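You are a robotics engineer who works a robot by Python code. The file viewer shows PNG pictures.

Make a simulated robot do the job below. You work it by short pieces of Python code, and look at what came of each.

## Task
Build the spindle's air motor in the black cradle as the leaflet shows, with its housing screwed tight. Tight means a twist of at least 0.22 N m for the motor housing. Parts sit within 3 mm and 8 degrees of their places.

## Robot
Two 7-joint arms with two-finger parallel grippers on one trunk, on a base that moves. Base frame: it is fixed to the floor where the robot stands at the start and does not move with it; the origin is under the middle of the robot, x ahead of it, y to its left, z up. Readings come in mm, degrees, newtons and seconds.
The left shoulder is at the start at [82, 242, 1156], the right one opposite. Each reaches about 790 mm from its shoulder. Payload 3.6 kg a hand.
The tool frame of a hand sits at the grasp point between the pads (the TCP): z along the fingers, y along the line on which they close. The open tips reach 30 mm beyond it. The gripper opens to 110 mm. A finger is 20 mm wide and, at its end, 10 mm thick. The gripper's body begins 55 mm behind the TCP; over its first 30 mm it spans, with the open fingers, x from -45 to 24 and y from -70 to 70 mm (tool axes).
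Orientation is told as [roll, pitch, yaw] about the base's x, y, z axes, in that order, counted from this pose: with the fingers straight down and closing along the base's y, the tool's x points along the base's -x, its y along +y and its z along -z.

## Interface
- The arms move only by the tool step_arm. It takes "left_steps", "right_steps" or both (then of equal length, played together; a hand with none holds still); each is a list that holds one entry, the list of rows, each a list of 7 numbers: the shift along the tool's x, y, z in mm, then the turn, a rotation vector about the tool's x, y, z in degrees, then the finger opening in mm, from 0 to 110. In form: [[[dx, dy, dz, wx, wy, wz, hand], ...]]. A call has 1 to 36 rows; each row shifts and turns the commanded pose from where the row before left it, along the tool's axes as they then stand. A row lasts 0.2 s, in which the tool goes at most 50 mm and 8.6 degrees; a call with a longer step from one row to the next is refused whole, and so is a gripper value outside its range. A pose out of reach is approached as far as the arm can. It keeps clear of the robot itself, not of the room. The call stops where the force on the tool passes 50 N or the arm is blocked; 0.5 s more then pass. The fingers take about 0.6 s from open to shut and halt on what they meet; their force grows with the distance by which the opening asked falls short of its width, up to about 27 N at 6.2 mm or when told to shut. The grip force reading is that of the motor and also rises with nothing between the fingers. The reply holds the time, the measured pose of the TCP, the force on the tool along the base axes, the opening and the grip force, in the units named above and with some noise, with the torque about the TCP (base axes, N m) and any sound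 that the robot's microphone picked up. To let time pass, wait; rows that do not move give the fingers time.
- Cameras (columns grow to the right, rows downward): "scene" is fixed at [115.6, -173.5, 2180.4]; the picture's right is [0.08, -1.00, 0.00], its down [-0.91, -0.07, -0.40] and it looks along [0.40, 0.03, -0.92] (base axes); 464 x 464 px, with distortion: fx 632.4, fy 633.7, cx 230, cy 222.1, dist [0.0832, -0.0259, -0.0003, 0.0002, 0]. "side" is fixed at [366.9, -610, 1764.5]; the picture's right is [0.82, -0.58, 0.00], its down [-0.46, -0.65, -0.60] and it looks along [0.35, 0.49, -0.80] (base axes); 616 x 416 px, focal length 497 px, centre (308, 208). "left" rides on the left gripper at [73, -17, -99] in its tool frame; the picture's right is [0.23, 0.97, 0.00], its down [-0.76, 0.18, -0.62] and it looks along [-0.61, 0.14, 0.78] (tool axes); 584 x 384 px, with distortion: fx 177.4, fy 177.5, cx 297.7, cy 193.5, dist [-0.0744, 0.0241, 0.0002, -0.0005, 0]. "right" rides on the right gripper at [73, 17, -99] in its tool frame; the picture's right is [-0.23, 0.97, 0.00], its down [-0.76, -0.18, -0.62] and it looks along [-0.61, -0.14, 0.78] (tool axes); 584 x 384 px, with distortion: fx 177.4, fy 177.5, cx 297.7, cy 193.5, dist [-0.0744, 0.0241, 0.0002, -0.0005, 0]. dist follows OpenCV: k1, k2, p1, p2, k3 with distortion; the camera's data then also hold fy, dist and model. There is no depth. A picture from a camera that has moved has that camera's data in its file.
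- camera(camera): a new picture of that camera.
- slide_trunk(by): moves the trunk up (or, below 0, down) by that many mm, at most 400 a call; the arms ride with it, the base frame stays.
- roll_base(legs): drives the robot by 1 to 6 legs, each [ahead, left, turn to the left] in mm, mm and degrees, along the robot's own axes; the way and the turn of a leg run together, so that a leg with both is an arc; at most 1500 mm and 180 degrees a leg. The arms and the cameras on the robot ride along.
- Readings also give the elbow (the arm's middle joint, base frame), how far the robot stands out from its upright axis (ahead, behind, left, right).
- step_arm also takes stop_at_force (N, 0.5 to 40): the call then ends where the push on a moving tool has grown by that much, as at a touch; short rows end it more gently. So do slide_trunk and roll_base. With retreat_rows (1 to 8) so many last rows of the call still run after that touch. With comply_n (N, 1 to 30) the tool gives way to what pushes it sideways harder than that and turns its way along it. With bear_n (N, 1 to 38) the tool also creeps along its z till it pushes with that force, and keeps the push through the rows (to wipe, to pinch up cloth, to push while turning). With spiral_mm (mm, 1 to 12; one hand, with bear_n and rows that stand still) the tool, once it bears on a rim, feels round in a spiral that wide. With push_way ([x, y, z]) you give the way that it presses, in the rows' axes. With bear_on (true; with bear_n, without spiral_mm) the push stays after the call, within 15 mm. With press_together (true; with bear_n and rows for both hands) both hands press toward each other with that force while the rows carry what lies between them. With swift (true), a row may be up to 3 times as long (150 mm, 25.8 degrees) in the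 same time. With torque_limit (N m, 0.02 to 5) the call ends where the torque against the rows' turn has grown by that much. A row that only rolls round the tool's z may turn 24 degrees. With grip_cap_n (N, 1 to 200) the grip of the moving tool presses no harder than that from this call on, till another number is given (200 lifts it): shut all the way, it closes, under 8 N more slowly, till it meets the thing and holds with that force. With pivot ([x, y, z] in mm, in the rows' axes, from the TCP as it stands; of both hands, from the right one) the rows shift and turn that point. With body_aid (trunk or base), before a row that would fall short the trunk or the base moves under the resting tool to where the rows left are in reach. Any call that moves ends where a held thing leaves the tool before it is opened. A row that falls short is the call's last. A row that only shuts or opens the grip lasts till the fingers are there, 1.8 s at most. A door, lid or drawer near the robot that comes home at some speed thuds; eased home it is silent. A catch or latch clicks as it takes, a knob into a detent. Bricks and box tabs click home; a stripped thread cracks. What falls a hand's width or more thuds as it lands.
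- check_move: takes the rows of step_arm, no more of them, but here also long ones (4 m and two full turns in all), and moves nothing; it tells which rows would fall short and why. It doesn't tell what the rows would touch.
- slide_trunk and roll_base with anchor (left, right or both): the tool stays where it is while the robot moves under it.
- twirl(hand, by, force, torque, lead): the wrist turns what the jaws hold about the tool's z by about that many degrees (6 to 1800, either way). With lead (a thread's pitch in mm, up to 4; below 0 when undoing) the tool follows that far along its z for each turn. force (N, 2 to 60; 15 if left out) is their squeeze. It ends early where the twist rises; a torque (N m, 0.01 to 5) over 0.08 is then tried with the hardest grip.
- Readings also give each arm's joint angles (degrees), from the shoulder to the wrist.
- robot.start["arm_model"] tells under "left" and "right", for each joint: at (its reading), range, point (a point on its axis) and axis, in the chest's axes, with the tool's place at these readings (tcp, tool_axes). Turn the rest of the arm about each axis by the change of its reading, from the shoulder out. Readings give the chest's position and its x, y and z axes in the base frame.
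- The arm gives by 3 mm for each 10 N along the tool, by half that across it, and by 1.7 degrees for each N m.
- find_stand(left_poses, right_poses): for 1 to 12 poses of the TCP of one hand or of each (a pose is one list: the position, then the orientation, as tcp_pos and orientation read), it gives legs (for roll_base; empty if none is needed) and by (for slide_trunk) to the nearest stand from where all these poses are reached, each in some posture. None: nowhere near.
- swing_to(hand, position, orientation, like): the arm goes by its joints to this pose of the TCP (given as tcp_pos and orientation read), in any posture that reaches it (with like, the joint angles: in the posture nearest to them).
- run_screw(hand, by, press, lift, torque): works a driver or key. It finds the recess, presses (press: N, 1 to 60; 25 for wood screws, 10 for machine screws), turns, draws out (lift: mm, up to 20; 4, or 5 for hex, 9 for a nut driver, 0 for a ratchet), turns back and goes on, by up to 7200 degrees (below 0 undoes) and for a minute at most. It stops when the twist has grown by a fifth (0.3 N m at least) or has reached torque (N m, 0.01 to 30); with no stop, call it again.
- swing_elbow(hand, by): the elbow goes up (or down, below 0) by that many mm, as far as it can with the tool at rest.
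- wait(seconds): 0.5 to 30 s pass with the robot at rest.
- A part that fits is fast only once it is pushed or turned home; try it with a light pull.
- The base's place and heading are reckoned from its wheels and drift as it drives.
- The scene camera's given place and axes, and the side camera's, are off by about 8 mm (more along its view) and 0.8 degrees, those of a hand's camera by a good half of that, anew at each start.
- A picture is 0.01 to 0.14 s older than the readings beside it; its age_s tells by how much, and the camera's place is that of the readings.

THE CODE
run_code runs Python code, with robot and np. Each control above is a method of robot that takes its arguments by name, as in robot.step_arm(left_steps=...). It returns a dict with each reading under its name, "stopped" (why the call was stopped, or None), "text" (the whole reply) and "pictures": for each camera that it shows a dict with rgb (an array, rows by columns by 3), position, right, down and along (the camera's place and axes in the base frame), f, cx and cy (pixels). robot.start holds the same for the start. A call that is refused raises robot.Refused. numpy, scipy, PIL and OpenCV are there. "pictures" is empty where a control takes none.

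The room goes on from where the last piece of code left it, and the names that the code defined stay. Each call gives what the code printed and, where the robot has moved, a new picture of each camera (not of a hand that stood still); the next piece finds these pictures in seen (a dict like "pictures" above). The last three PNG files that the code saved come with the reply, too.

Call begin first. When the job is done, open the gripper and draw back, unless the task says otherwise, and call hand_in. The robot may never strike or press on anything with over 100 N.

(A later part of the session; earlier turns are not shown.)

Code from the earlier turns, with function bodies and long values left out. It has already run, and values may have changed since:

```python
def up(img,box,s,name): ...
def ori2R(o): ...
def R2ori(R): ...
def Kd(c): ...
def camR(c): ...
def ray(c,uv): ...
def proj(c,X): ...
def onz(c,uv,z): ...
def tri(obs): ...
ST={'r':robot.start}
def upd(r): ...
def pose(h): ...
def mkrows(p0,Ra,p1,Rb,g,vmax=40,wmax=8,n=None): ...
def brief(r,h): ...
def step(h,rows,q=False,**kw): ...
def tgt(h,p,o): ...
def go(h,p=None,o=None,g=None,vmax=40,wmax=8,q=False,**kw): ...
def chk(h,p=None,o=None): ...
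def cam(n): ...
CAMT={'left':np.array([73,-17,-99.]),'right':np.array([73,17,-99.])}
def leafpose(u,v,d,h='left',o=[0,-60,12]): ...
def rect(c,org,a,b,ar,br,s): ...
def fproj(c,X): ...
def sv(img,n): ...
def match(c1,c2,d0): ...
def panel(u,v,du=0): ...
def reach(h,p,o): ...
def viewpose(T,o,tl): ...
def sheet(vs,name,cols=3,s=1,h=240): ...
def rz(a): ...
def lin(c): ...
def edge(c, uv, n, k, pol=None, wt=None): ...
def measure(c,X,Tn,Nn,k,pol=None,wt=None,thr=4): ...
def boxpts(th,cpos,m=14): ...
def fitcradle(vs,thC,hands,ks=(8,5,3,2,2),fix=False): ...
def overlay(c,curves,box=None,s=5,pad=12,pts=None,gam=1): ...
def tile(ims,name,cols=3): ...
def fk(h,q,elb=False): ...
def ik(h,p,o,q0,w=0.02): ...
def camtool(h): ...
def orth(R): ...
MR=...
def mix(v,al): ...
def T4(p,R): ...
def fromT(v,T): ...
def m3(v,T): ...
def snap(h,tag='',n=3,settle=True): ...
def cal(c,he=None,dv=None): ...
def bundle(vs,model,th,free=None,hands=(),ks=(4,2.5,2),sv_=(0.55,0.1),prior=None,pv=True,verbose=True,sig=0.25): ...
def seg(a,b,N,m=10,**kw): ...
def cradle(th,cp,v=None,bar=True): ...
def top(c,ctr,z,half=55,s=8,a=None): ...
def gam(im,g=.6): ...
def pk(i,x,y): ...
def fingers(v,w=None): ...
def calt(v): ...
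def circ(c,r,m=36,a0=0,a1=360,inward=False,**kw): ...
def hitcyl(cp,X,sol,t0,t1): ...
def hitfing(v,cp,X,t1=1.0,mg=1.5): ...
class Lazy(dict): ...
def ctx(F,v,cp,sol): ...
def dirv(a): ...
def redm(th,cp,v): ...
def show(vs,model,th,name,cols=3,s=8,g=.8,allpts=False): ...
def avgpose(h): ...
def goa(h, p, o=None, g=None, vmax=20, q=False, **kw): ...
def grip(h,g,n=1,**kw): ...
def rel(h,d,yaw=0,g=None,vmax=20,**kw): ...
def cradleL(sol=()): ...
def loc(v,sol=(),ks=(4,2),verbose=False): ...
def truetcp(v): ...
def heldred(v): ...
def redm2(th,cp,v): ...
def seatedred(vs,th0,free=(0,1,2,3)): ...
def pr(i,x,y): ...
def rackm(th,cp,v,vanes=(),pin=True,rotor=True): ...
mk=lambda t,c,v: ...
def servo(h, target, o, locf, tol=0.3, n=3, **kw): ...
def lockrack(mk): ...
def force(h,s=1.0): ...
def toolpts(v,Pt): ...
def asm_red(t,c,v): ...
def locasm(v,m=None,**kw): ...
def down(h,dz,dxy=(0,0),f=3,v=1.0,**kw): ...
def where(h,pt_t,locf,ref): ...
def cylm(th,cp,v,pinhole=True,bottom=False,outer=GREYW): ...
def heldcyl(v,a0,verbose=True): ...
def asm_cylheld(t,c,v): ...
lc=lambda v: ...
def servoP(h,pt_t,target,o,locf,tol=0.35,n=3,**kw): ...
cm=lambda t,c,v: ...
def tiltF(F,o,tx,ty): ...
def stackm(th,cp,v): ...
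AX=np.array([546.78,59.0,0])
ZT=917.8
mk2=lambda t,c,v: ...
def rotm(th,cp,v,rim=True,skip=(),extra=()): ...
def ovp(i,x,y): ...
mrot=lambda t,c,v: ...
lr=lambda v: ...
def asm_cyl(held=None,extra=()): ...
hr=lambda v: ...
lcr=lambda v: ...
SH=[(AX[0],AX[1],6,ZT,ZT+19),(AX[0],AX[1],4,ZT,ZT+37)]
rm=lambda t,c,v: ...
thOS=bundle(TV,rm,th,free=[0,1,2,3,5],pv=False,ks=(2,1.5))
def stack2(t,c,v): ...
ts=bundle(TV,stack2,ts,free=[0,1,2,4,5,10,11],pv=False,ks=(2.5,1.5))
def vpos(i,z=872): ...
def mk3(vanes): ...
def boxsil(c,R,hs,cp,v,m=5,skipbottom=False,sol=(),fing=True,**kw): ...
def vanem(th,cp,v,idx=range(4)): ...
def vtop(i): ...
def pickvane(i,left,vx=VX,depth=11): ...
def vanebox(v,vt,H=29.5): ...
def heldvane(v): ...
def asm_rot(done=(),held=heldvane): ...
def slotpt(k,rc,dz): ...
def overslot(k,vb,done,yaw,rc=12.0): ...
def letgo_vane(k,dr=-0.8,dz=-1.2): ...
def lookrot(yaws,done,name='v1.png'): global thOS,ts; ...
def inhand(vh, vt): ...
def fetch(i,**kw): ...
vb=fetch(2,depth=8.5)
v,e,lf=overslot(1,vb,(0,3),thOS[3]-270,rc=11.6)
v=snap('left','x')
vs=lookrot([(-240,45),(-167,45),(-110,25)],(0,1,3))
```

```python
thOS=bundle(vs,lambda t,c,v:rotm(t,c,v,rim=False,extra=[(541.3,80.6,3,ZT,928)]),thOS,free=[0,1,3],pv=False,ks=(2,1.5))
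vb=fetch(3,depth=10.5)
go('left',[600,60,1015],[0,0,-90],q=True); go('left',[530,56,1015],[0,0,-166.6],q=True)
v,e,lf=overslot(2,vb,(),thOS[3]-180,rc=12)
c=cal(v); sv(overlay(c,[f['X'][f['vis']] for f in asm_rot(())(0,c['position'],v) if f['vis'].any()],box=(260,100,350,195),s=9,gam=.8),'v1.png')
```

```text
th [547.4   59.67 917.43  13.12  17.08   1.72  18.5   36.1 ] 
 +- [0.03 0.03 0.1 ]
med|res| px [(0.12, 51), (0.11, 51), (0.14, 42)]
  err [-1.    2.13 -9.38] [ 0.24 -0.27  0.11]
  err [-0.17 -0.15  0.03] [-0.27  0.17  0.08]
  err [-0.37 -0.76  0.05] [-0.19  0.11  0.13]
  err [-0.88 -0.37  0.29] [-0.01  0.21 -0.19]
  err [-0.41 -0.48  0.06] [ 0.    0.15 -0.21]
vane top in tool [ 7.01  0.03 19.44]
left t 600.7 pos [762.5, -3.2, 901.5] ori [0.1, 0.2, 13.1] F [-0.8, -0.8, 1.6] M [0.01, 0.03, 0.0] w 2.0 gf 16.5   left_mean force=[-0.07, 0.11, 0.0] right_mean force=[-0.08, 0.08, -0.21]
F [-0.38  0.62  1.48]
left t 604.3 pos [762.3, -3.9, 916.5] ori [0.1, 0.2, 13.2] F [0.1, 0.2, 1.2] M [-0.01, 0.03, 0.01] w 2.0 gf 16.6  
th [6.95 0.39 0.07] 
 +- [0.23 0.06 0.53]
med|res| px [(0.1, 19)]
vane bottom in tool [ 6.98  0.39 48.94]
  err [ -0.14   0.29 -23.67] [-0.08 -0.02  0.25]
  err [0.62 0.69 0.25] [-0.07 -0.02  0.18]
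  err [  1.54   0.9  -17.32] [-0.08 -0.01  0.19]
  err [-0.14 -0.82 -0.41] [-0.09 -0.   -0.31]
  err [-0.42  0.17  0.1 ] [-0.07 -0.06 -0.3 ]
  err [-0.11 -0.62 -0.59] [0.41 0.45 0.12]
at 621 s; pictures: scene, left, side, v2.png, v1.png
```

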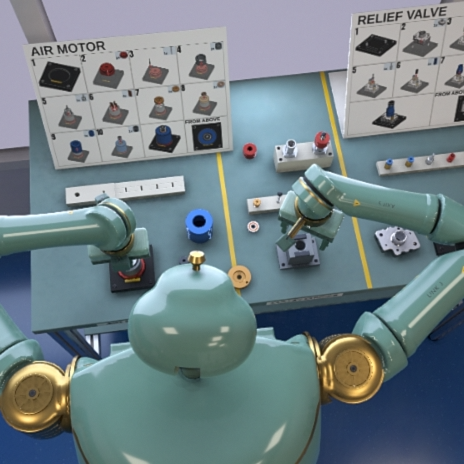

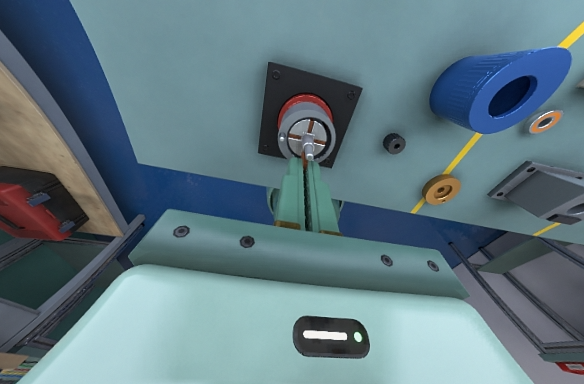

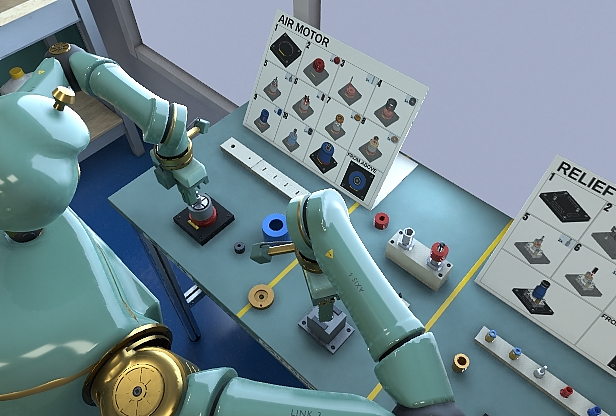

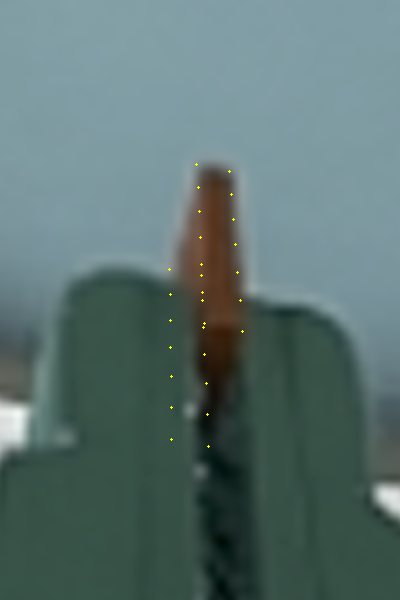

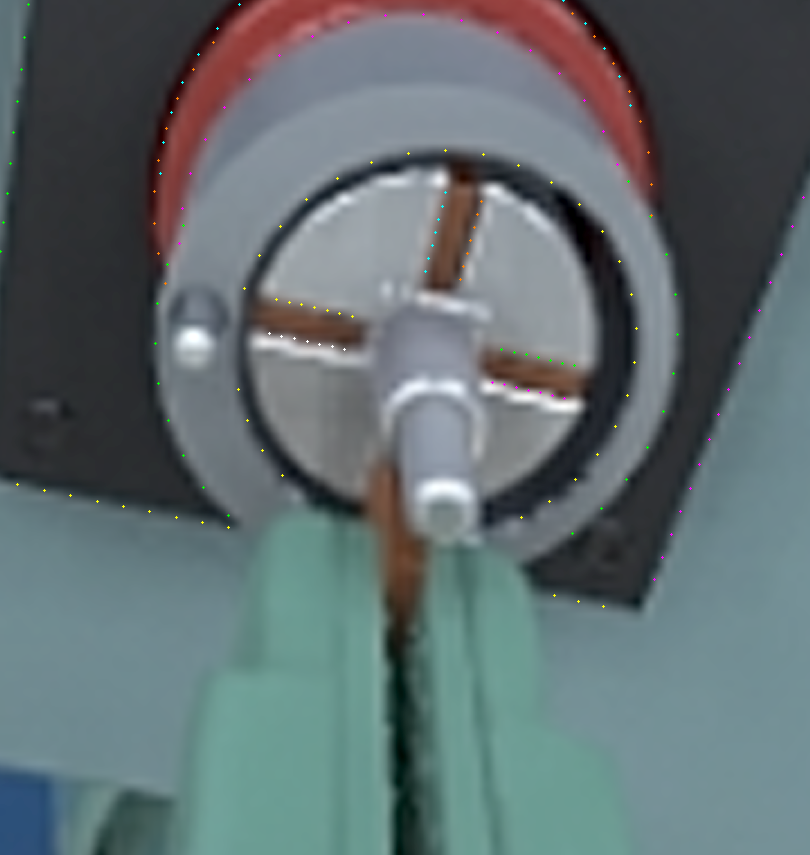

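```python
r=down('left',18.5,e[:2]*.7,f=2.5,v=0.6)
v=where('left',vb,lf,slotpt(2,12,0))
```

```text
left t 623.3 pos [529.2, 54.5, 965.6] ori [0.4, 0.2, -167.1] F [-1.4, -1.5, 1.5] M [-0.02, 0.05, 0.0] w 2.0 gf 16.9 STOP stopped in row 10 (left hand): the force on the tool changed by as much as was asked; the commanded pose now lies on the row's line, as far along as the tool got
  point-ref [ 0.42 -0.81 -1.56] ori [   0.46    0.27 -167.06] F [-1.86, 0.11, 1.48] M [0.03, 0.04, 0.02]
at 624 s; pictures: scene, left, side
```

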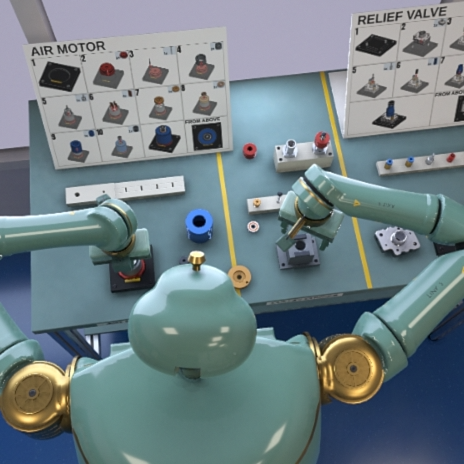

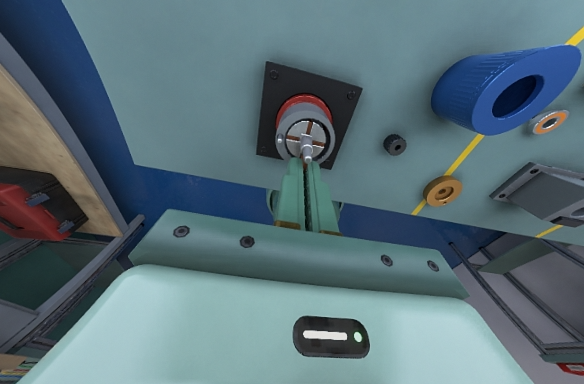

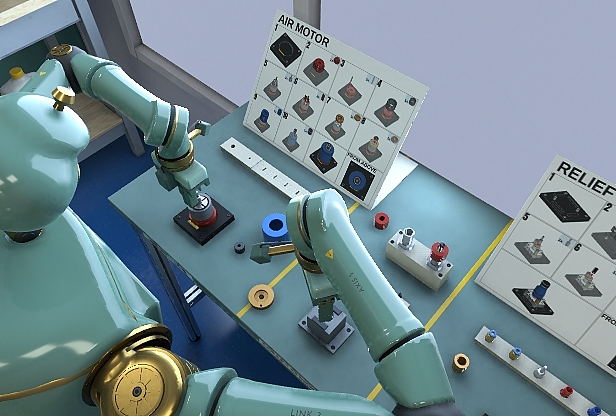

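```python
rel('left',[-0.7,0.55,1.5],q=True)
v=where('left',vb,lf,slotpt(2,12.3,0))
p,R=truetcp(v); e=slotpt(2,12.3,0)-(p+R@vb)
r=down('left',16,e[:2]*.5,f=2.5,v=0.5)
v=where('left',vb,lf,slotpt(2,12.3,0))
```

```text
point-ref [ 0.16 -0.12  0.37] ori [   0.5     0.35 -167.06] F [-0.18, 0.13, 0.25] M [-0.01, 0.0, 0.0]
left t 631.8 pos [528.7, 55.9, 951.3] ori [0.3, 0.0, -167.1] F [-2.3, -0.3, -0.5] M [0.01, 0.09, -0.01] w 2.0 gf 16.4 STOP stopped in row 32 (left hand): the force on the tool changed by as much as was asked; the commanded pose now lies on the row's line, as far along as the tool got
  point-ref [  0.19   0.28 -14.78] ori [   0.37    0.32 -167.04] F [-1.47, 0.65, -0.07] M [-0.01, 0.05, 0.03]
at 632 s; pictures: scene, left, side
```

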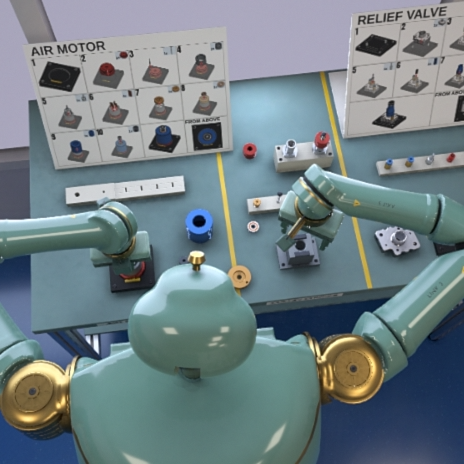

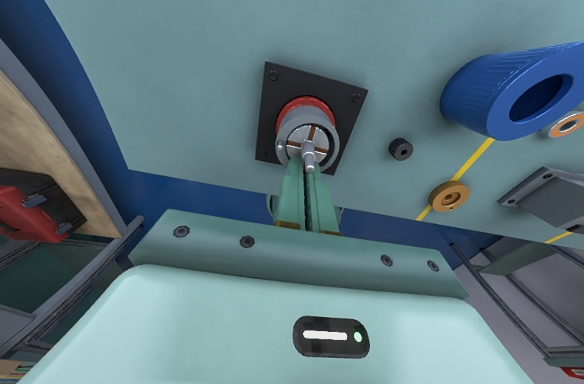

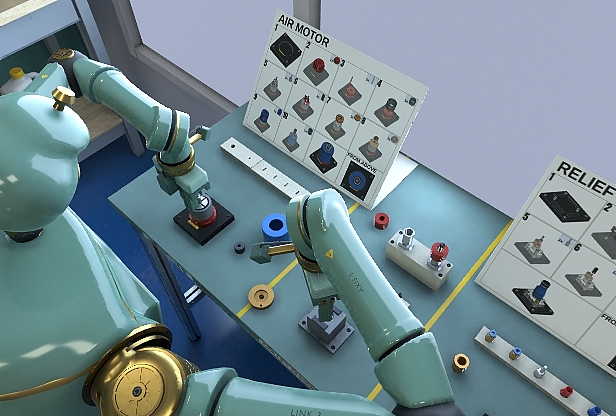

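```python
letgo_vane(2,dr=0.4,dz=-1.2)
vs=lookrot([(-167,45),(-120,20),(-77,45)],(0,1,2,3))
vs+=lookrot([(-30,20),(13,45),(50,15)],(0,1,2,3),'v2.png')
thOS=bundle(vs,lambda t,c,v:rotm(t,c,v,rim=False,extra=[(541.3,80.6,3,ZT,928)]),thOS,free=[0,1,2,3],pv=False,ks=(2,1.5))
```

```text
left t 633.9 pos [529.0, 56.1, 949.3] ori [0.4, 0.3, -167.0] F [0.1, 0.3, 0.2] M [0.0, 0.01, 0.01] w 7.9 gf 0.0   left_mean force=[-0.26, -0.09, -0.06] right_mean force=[-0.1, 0.21, -0.08]
th [546.82  59.98 917.91  25.5  547.49  58.45  19.65   0.     0.    31.32 547.13  59.79] 
 +- [0.03 0.03 0.04 0.04 0.05 0.05]
med|res| px [(0.1, 125), (0.14, 116), (0.13, 108)]
th [546.71  59.88 917.91  25.5  547.27  58.07  19.65   0.     0.    31.32 547.2   59.69] 
 +- [0.04 0.04 0.04 0.05 0.11 0.06]
med|res| px [(0.17, 104), (0.17, 102), (0.24, 95)]
th [547.5   59.97 917.1   12.31  17.08   1.72  18.5   36.1 ] 
 +- [0.02 0.02 0.09 0.08]
med|res| px [(0.08, 51), (0.12, 45), (0.18, 50), (0.16, 46), (0.16, 51), (0.15, 48)]
at 648 s; pictures: scene, left, side, v1.png, v2.png
```

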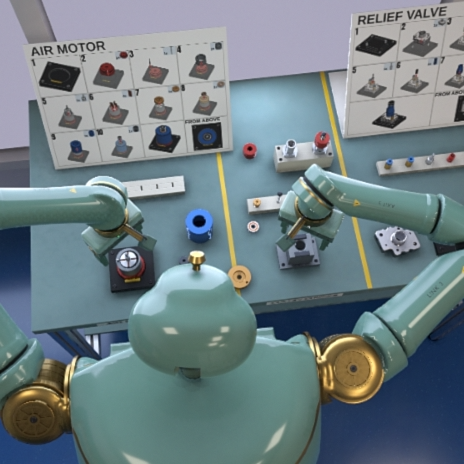

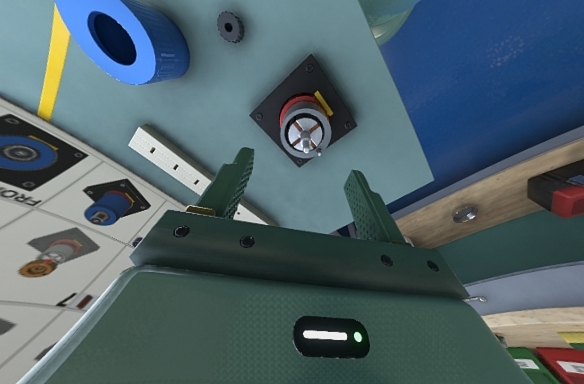

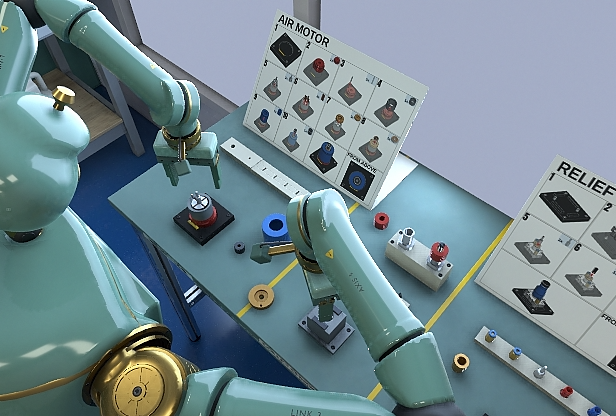

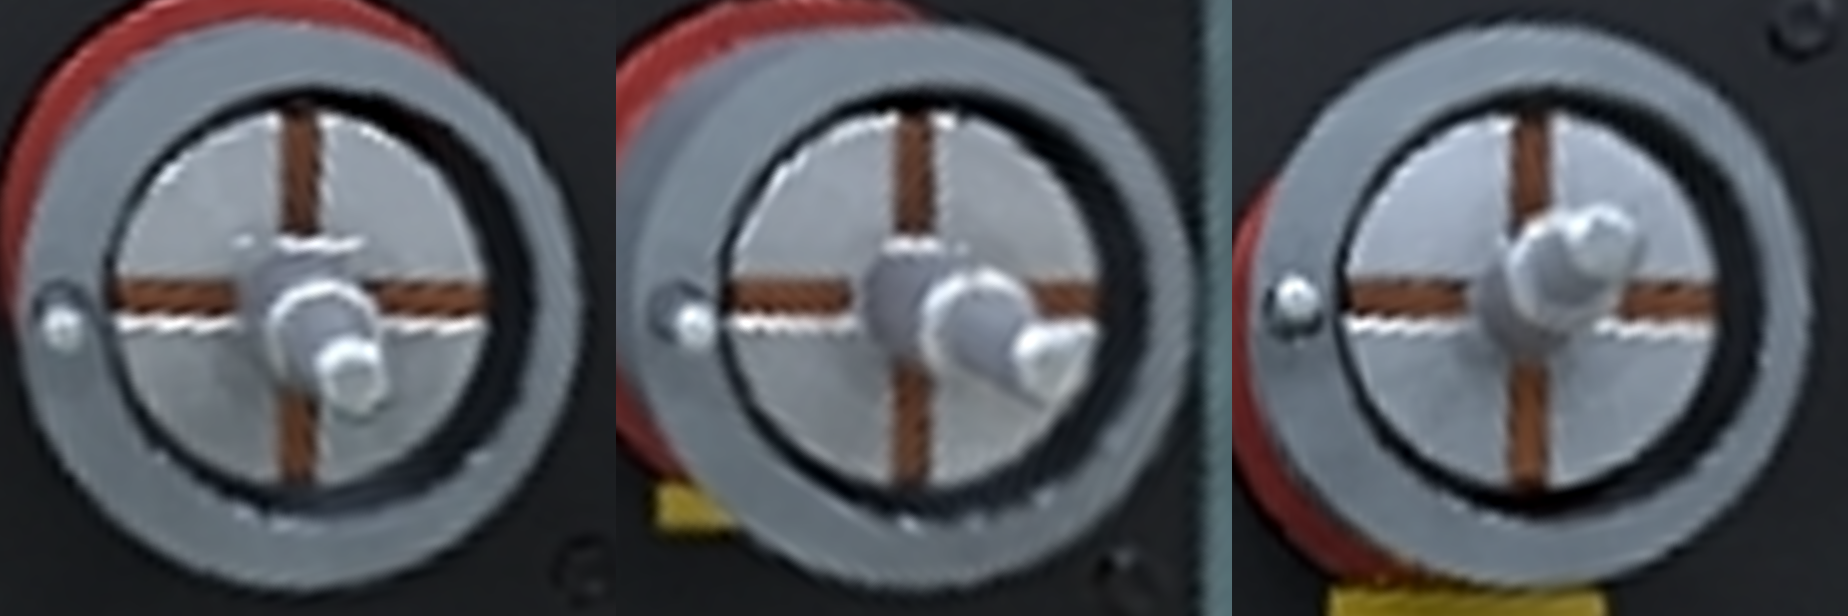

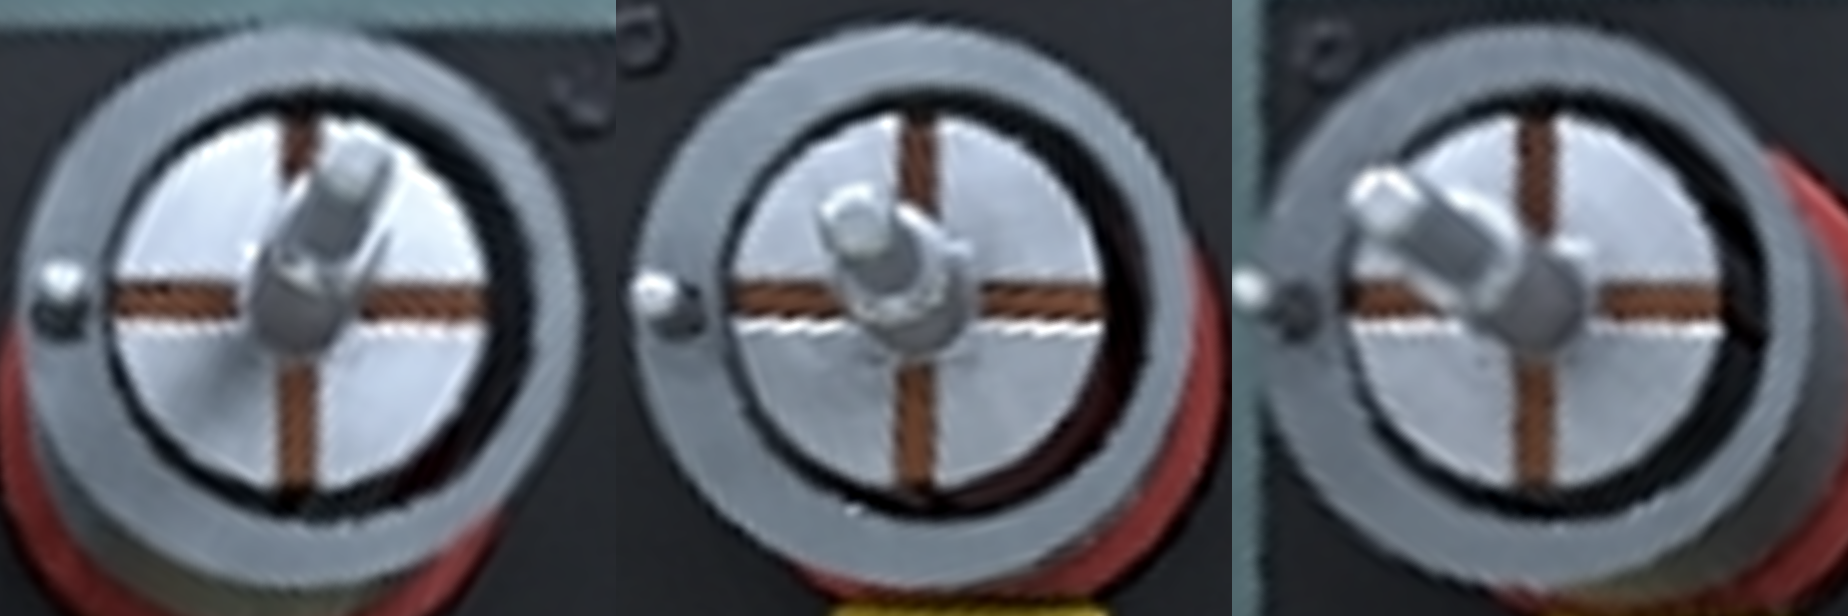

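```python
def untop(v,ctr,z,half,s,a,x,y):
    R=rz(a); W=np.array([ctr[0],ctr[1],z])-R[:,1]*(x/s-half)+R[:,0]*(half-y/s); return (cal(v),fproj(cal(v),W)[0])
TIP,e=tri([untop(v,AX,ZT,28,11,12.8,x,y) for v,(x,y) in zip(vs,[(350,378),(436,360),(371,240),(352,168),(239,220),(153,203)])]); print('shaft tip',TIP,np.array(e))
PT,e=tri([untop(v,AX,ZT,28,11,12.8,x,y) for v,(x,y) in zip(vs,[(62,329),(76,326),(65,297),(62,280),(34,294),(8,291)])]); print('pin top',PT,np.array(e))
ts=bundle(vs,stack2,ts,free=[0,1,4,5,10,11],pv=False,ks=(2,1.5))
go('right',[600,-470,1080],[0,0,-20],q=True)
go('left',[570,0,1010],[0,0,20],q=True)
BP=np.array([552,-178,862.]); BV=[]
for o,tl in [([0,0,20],[25,0,110]),([0,0,45],[15,0,75]),([0,0,0],[45,0,75]),([0,0,-50],[10,0,75]),([0,0,-100],[20,0,75]),([0,0,-160],[10,0,75])]:
    p=viewpose(BP,o,tl); ok,t=reach('left',p,o)
    if ok:
        r=go('left',p,o,q=True,vmax=25); BV.append(snap('left','brass')); print(ST['r']['left_joint angles'])
    else: print(t)
tile([top(v,BP,862,36,8,0) for v in BV],'v1.png',3)
```

```text
shaft tip [547.29  60.06 952.31] [0.08 0.39 0.24 0.55 0.27 0.05]
pin top [541.49  80.87 927.47] [0.27 0.23 0.15 0.2  0.07 0.39]
th [546.77  59.94 917.91  25.5  547.42  58.32  19.65   0.     0.    31.32 547.15  59.75] 
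 +- [0.02 0.02 0.03 0.04 0.05 0.04]
med|res| px [(0.1, 125), (0.15, 116), (0.12, 108), (0.17, 104), (0.16, 102), (0.23, 95)]
[125.7, -9.9, -112.1, 94.2, 137.0, -75.3, 123.2]
[127.9, -13.4, -119.0, 97.5, 135.4, -64.1, 145.6]
[116.5, -11.5, -111.3, 87.4, 131.5, -79.2, 103.0]
[110.4, -9.5, -103.8, 95.0, 124.8, -87.7, 66.4]
[102.8, -10.6, -97.6, 94.6, 121.9, -98.0, 23.7]
[93.1, -7.1, -89.6, 98.4, 120.4, -112.7, -29.0]
at 664 s; pictures: scene, right, left, side, v1.png
```

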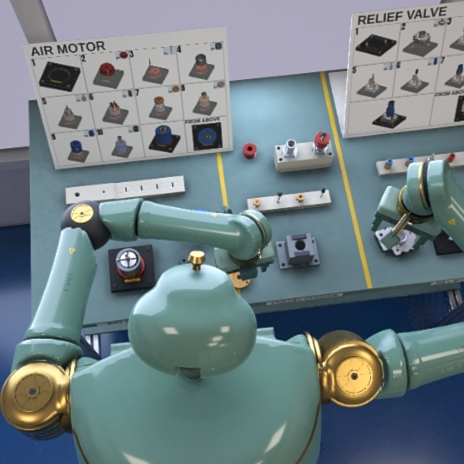

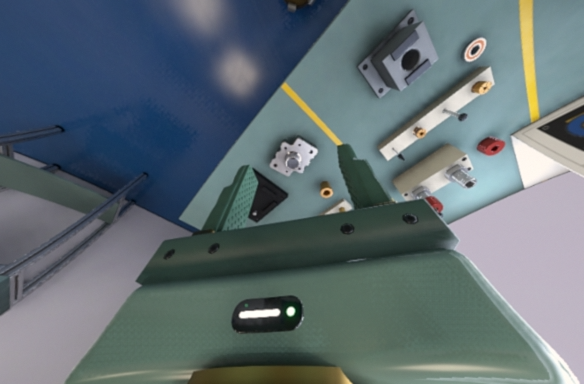

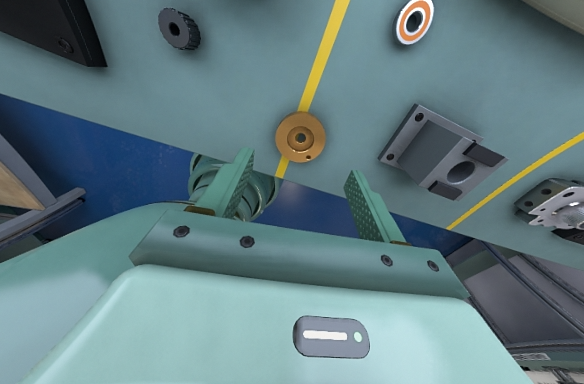

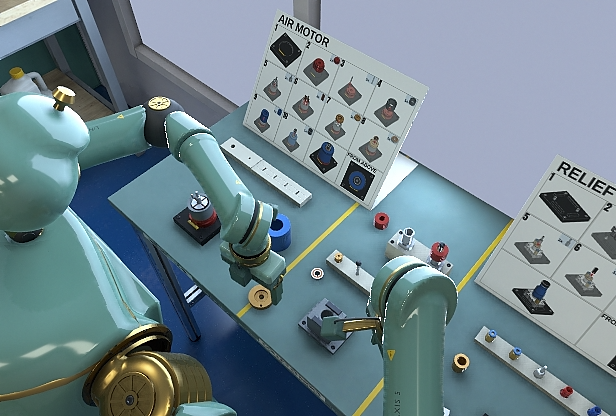

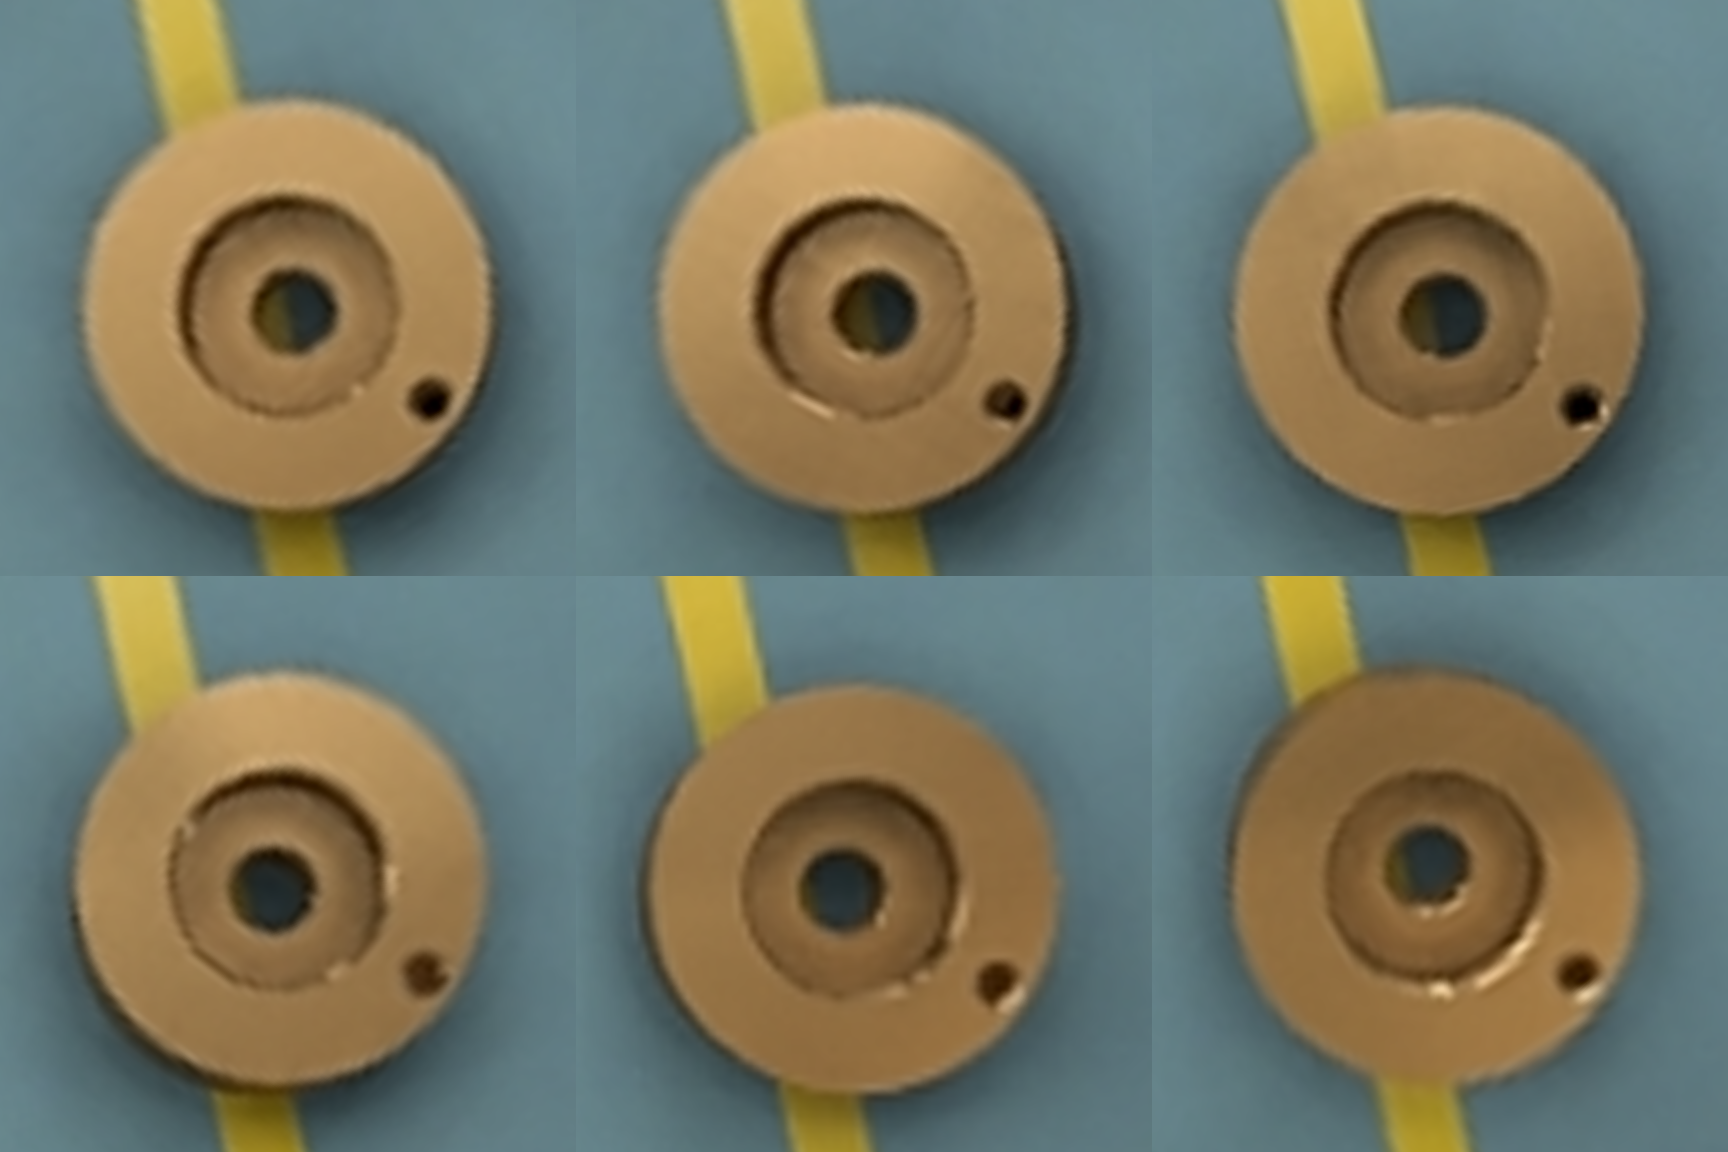

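```python
BRW=[-.6,0,.6]
def brassm(th,cp,v,hole=True,pin=True,extra=(),outer=BRW):
    x,y,zt,a,ro,H,rk,dk,rh,rp,rph=th[:11]; o=np.array([x,y,zt]); Z=np.array([0,0,1.]); sol=[(x,y,ro,zt-H,zt)]+list(extra)
    near=lambda f,sg:((cp[:2]-o[:2])@f['N'][:,:2].T*sg>0)
    F=[circ(o,ro,48,wt=outer,sil=1,thr=8),circ(o-Z*H,ro,48,wt=outer,sil=1,thr=6,w=.5)]
    f=circ(o,rk,32,pol=1,thr=5,k=2,w=.5); F.append(f)
    if pin: F.append(circ(o+dirv(a)*rp,rph,12,pol=1,thr=8,k=2.5))
    F=ctx(F,v,cp,sol)
    if hole: F+=ctx([circ(o-Z*dk,rh,20,wt=[.7,.3,0],thr=8,k=2.5)],v,cp,list(extra))
    return F
thB=bundle(BV,brassm,[551.5,-178,862,235.5,25.6,10.5,13.4,6,5.3,21,2.4],ks=(3,2,1.5))
go('left',[552,-178,950],[0,0,-60],q=True)
goa('left',[thB[0],thB[1],925],[0,0,45],g=66,q=True)
lb=lambda v:bundle([v],brassm,thB,free=[],ks=(3,1.5),verbose=False)
gp=np.array([0,0.4,22.])
v,e=servoP('left',gp,thB[:3]+[0,0,20],[0,0,45],lb,n=2,stop_at_force=3)
rel('left',[e[0]*.5,e[1]*.5,-19+e[2]*.5],stop_at_force=3)
v,e=servoP('left',gp,thB[:3],[0,0,45],lb,n=2,stop_at_force=3)
show([BV[1],BV[4],v],brassm,thB,'v1.png',3,s=7)
```

```text
th [ 549.7  -177.36  860.4   236.78   25.82   -0.03   13.99    4.39    5.49   21.43    2.44] 
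 +- [0.24 0.23 0.8  0.15 0.11 0.15 0.07 0.14 0.03 0.1  0.04]
med|res| px [(0.06, 150), (0.06, 149), (0.06, 150), (0.06, 149), (0.08, 148), (0.12, 146)]
  err [ -0.48  -0.54 -22.63] [-0.02  0.08  0.02]
  err [ 0.55 -0.74 -0.5 ] [-0.    0.12 -0.01]
left t 674.2 pos [548.7, -178.3, 884.1] ori [0.0, -0.1, 45.0] F [-0.7, -0.1, 0.1] M [-0.03, 0.02, 0.03] w 65.7 gf 0.1  
  err [ 0.47 -1.15 -0.79] [-0.07  0.08  0.03]
  err [ 0.17  0.1  -0.38] [-0.06  0.08  0.02]
at 676 s; pictures: scene, left, side, v1.png
```

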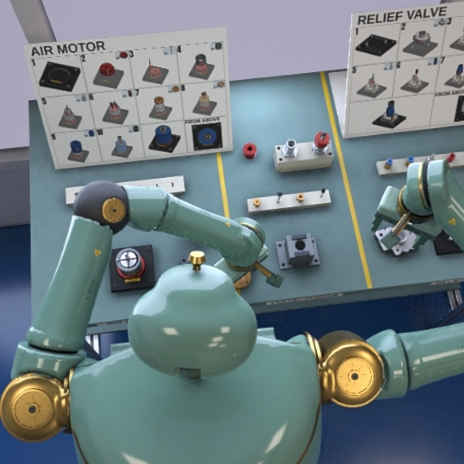

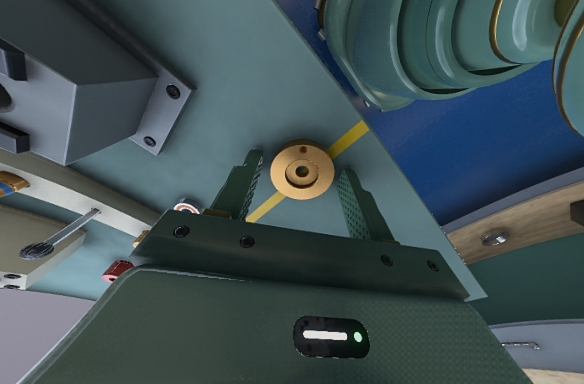

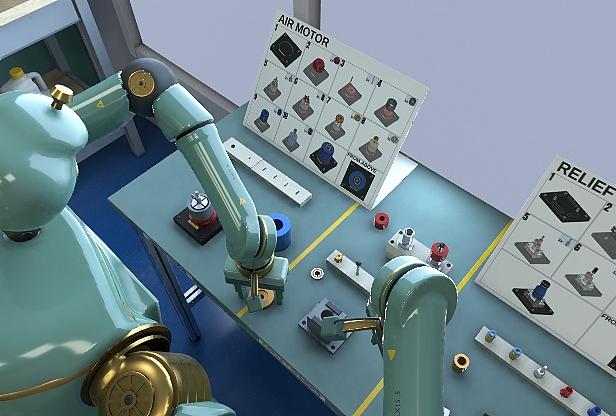

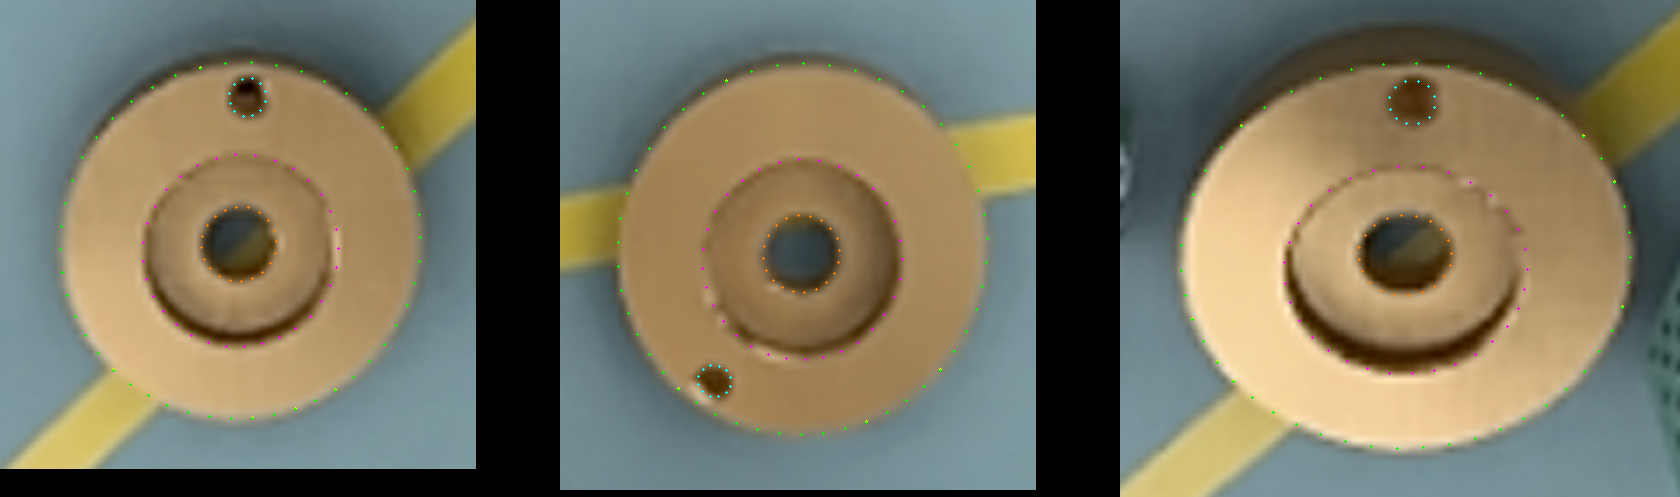

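```python
def brassm(th,cp,v,hole=True,pin=True,extra=(),outer=BRW,bot=True):
    x,y,zt,a,ro,H,rk,dk,rh,rp,rph=th[:11]; o=np.array([x,y,zt]); Z=np.array([0,0,1.]); sol=[(x,y,ro,zt-H,zt)]+list(extra)
    F=[circ(o,ro,48,wt=outer,thr=8,k=2),circ(o,rk,32,pol=1,thr=5,k=2,w=.5)]
    if pin: F.append(circ(o+dirv(a)*rp,rph,12,pol=1,thr=8,k=2.5))
    if bot:
        f=circ(o-Z*H,ro,48,wt=[0,.4,.6],sil=1,thr=3,w=.5,k=2); f['mask']=((cp-f['X'])[:,:2]*f['N'][:,:2]).sum(1)>25; F.append(f)
    F=ctx(F,v,cp,sol)
    if hole: F+=ctx([circ(o-Z*dk,rh,20,wt=[.7,.3,0],thr=8,k=2.5)],v,cp,list(extra))
    return F
thB[5]=10; BV.append(v)
thB=bundle(BV,brassm,thB,ks=(2,1.5)); p,R=truetcp(v); print(p,R.T@(thB[:3]-p))
grip('left',56,q=True); grip('left',0,2,grip_cap_n=25)
rel('left',[0,0,15],vmax=5)
vh=snap('left','bh'); print(ST['r']['left_mean force'])
def rigid(v):
    w=dict(v); h=v['hand']; w['npos']=v['tp']+v['tR']@CAMT[h]; w['nR']=v['tR']@MR[h]; w['dv']=np.zeros(6); return w
def heldbrass(vh,a0,zt=22.3):
    w=rigid(vh); th=thB.copy(); th[:3]=w['tp']+w['tR']@np.array([0,0.4,zt]); th[3]=a0
    th=bundle([w],lambda t,c,v:brassm(t,c,v,bot=False),th,free=[0,1,2,3],pv=False,ks=(3,1.5),prior=[3,3,.6,5]+[1]*7)
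    ct=w['tR'].T@(th[:3]-w['tp']); da=th[3]-R2ori(w['tR'])[2]; print('centre top in tool',ct,'angle-yaw',da); return ct,da,th,w
ct,da,th,w=heldbrass(vh,236.8)
show([w],brassm,th,'v1.png',1,s=10)
```

```text
th [ 549.68 -177.39  861.21  236.72   25.72   10.75   13.94    4.64    5.48   21.38    2.48] 
 +- [0.23 0.22 0.64 0.13 0.09 0.32 0.06 0.11 0.03 0.09 0.03]
med|res| px [(0.06, 107), (0.08, 115), (0.08, 107), (0.08, 116), (0.11, 112), (0.12, 115), (0.12, 111)]
[ 549.98 -177.44  882.98] [ 0.23  0.25 21.77]
left t 677.1 pos [548.9, -178.1, 881.9] ori [-0.2, 0.1, 44.9] F [-0.1, 0.0, 0.6] M [0.01, 0.0, -0.01] w 50.5 gf 26.7   left_mean force=[0.12, 0.08, 0.27] right_mean force=[-0.11, -0.05, 0.27]
left t 678.0 pos [550.4, -179.1, 898.2] ori [-0.2, 0.1, 44.9] F [-1.1, -0.3, -0.3] M [0.01, 0.01, -0.01] w 50.5 gf 26.8  
[-0.32, -0.19, -1.88]
th [ 550.69 -178.76  876.44  236.18   25.72   10.75   13.94    4.64    5.48   21.38    2.48] 
 +- [0.07 0.11 0.19 0.32]
med|res| px [(0.17, 93)]
centre top in tool [-0.41  0.18 21.35] angle-yaw 191.27707179666106
at 679 s; pictures: scene, left, side, v1.png
```

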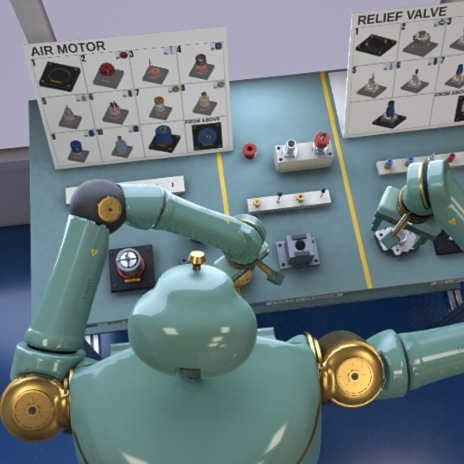

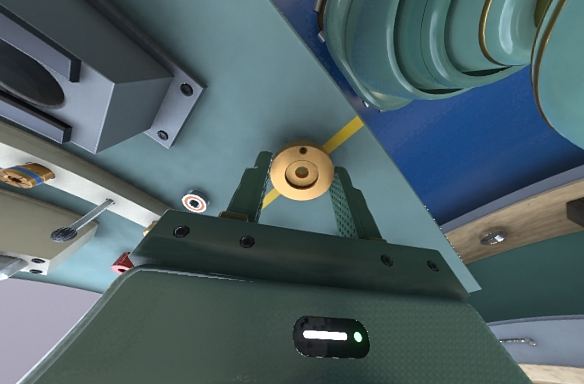

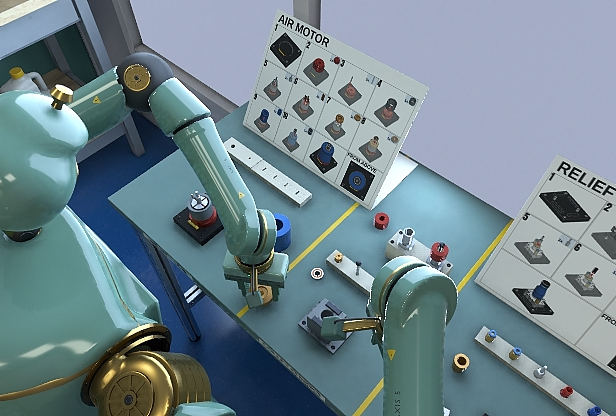

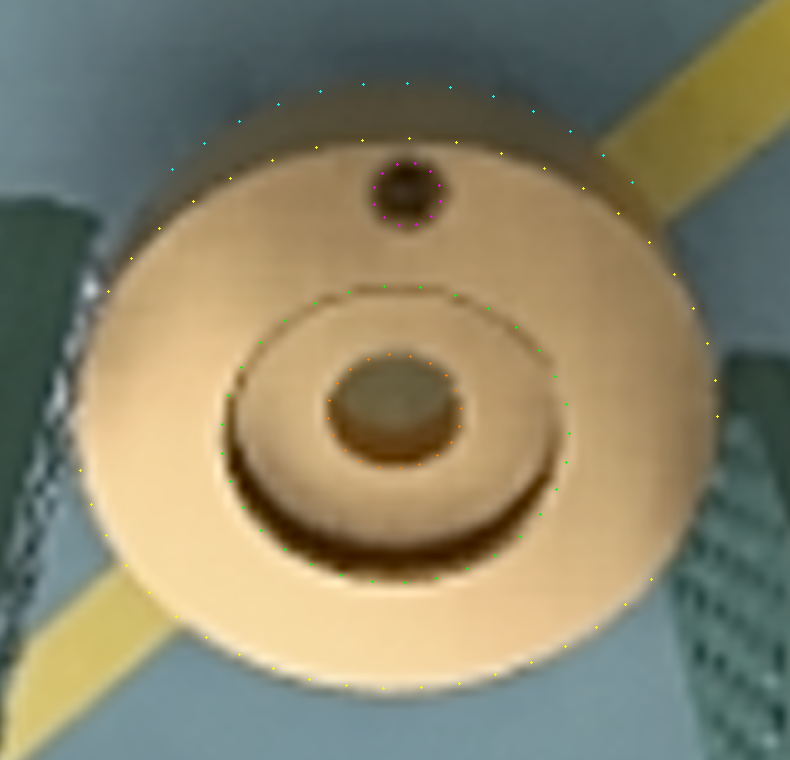

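```python
bb_t=np.array([-0.3,0.2,31.5]); YB=105.3-191.4
hb=lambda v:[(v['tp'][0],v['tp'][1],27.5,v['tp'][2]-33,v['tp'][2]-20)]
lcb=lambda v:locasm(v,asm_cyl(hb,SH))
go('left',[550,-178,1020],[0,0,45],vmax=25,q=True)
go('left',[548,-60,1020],[0,0,-20],vmax=25,q=True)
goa('left',[TIP[0],TIP[1],1005],[0,0,YB],vmax=20)
SHX=np.array([547.35,60.0,0])
v,e=servoP('left',bb_t,SHX+[0,0,956],[0,0,YB],lcb,n=3,stop_at_force=3)
ct2,da2,_,_=heldbrass(v,105.3,21.5)
r=down('left',16,e[:2]*.5,f=3,v=1.5)
v,e=servoP('left',bb_t,SHX+[0,0,938.5],[0,0,YB],lcb,n=3,stop_at_force=3,tol=.25)
c=cal(v); sv(overlay(c,[f['X'][f['vis']] for f in asm_cyl(hb,SH)(0,c['position'],v) if f['vis'].any()]+[np.array([TIP,PT])],box=(245,85,360,210),s=8,gam=.8),'v1.png')
```

```text
left t 684.9 pos [547.9, 62.7, 1003.0] ori [-0.3, 0.3, -86.1] F [0.2, 0.2, -1.1] M [0.01, -0.03, 0.0] w 50.5 gf 26.8  
  err [ -1.09  -0.1  -17.23] [-0.39 -0.37 -0.  ]
  err [ 0.49  0.33 -0.79] [ 0.17  0.09 -0.04]
  err [-0.01  0.38  0.41] [ 0.13  0.15 -0.08]
th [547.46  60.65 965.81 104.7   25.72  10.75  13.94   4.64   5.48  21.38   2.48] 
 +- [0.06 0.14 0.21 0.27]
med|res| px [(0.16, 90)]
centre top in tool [-0.    0.28 20.99] angle-yaw 190.70326018054368
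left t 690.4 pos [547.2, 60.3, 970.2] ori [0.2, -0.2, -86.0] F [-0.1, 0.3, -1.4] M [0.0, 0.01, -0.03] w 50.5 gf 26.6  
  err [ 0.44  0.62 -0.36] [ 0.2   0.15 -0.1 ]
  err [-0.16  0.67  0.67] [ 0.17  0.13 -0.08]
  err [-0.35  0.48  0.83] [-0.32  0.05  0.45]
at 693 s; pictures: scene, left, side, v1.png
```

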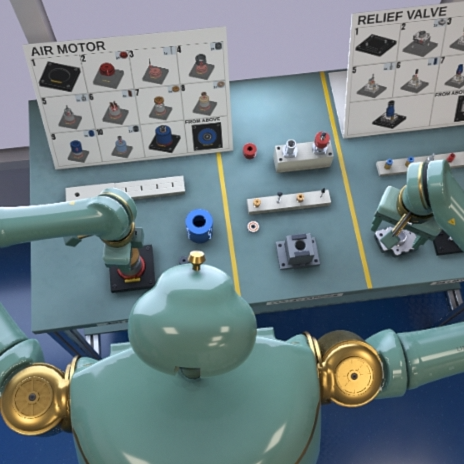

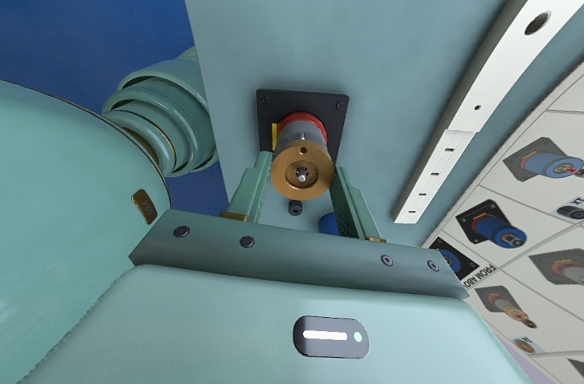

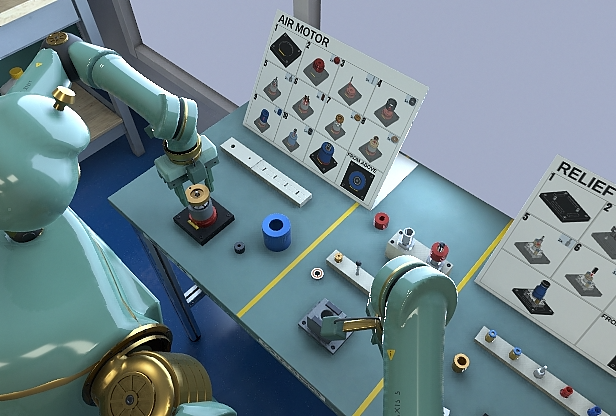

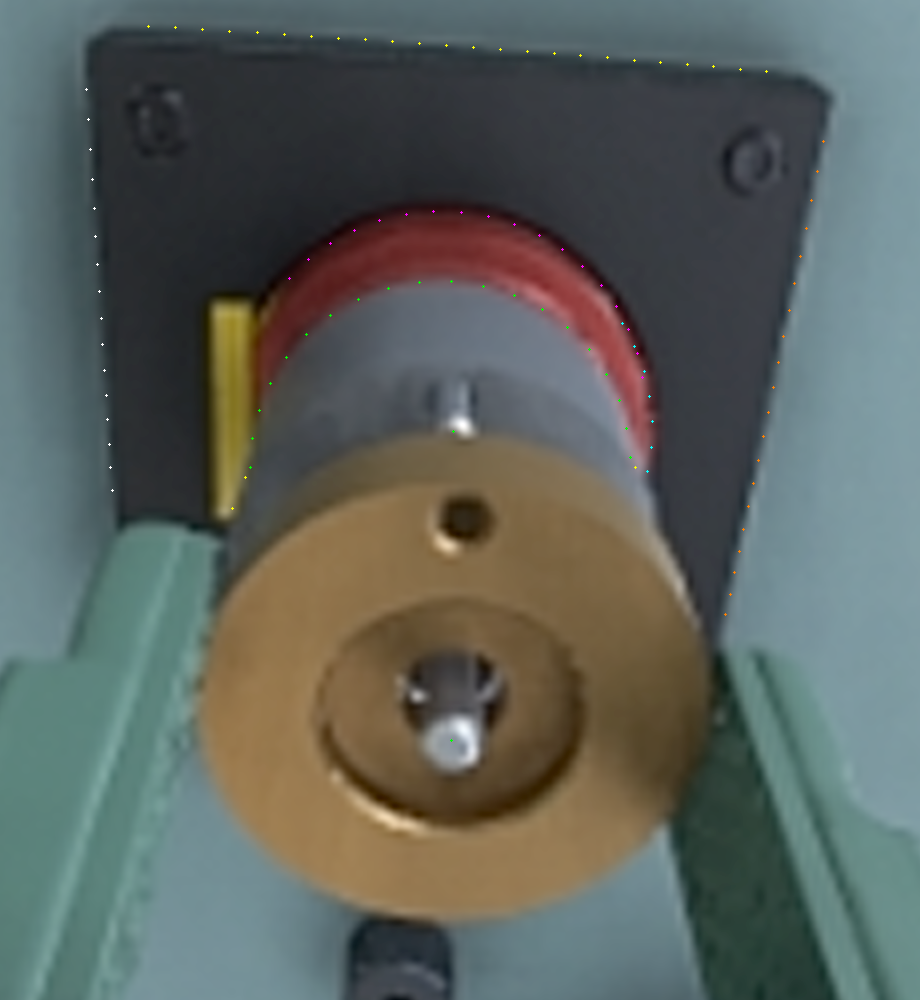

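```python
rel('left',[e[0]*.6,e[1]*.5,0],yaw=0.6,q=True)
v=where('left',bb_t,lcb,SHX+[0,0,ZT])
p,R=truetcp(v); e=SHX-(p+R@bb_t)
r=down('left',22,e[:2]*.4,f=3,v=0.7)
v=where('left',bb_t,lcb,SHX+[0,0,ZT])
sv(overlay(cal(v),[np.array([TIP,PT])],box=(255,105,350,210),s=8,gam=.8),'v1.png')
```

```text
point-ref [ 0.19  0.42 20.14] ori [  0.05   0.29 -85.75] F [-0.15, 0.36, -2.18] M [0.02, 0.0, -0.01]
left t 700.8 pos [546.1, 60.9, 950.3] ori [0.1, 0.3, -85.8] F [1.3, -0.9, -1.6] M [0.0, -0.05, -0.01] w 50.5 gf 26.7 STOP stopped in row 30 (left hand): the force on the tool changed by as much as was asked; the commanded pose now lies on the row's line, as far along as the tool got
  point-ref [-0.83  0.18  1.52] ori [  0.05   0.3  -85.78] F [0.87, 0.01, -1.36] M [-0.01, -0.03, -0.03]
at 701 s; pictures: scene, left, side, v1.png
```

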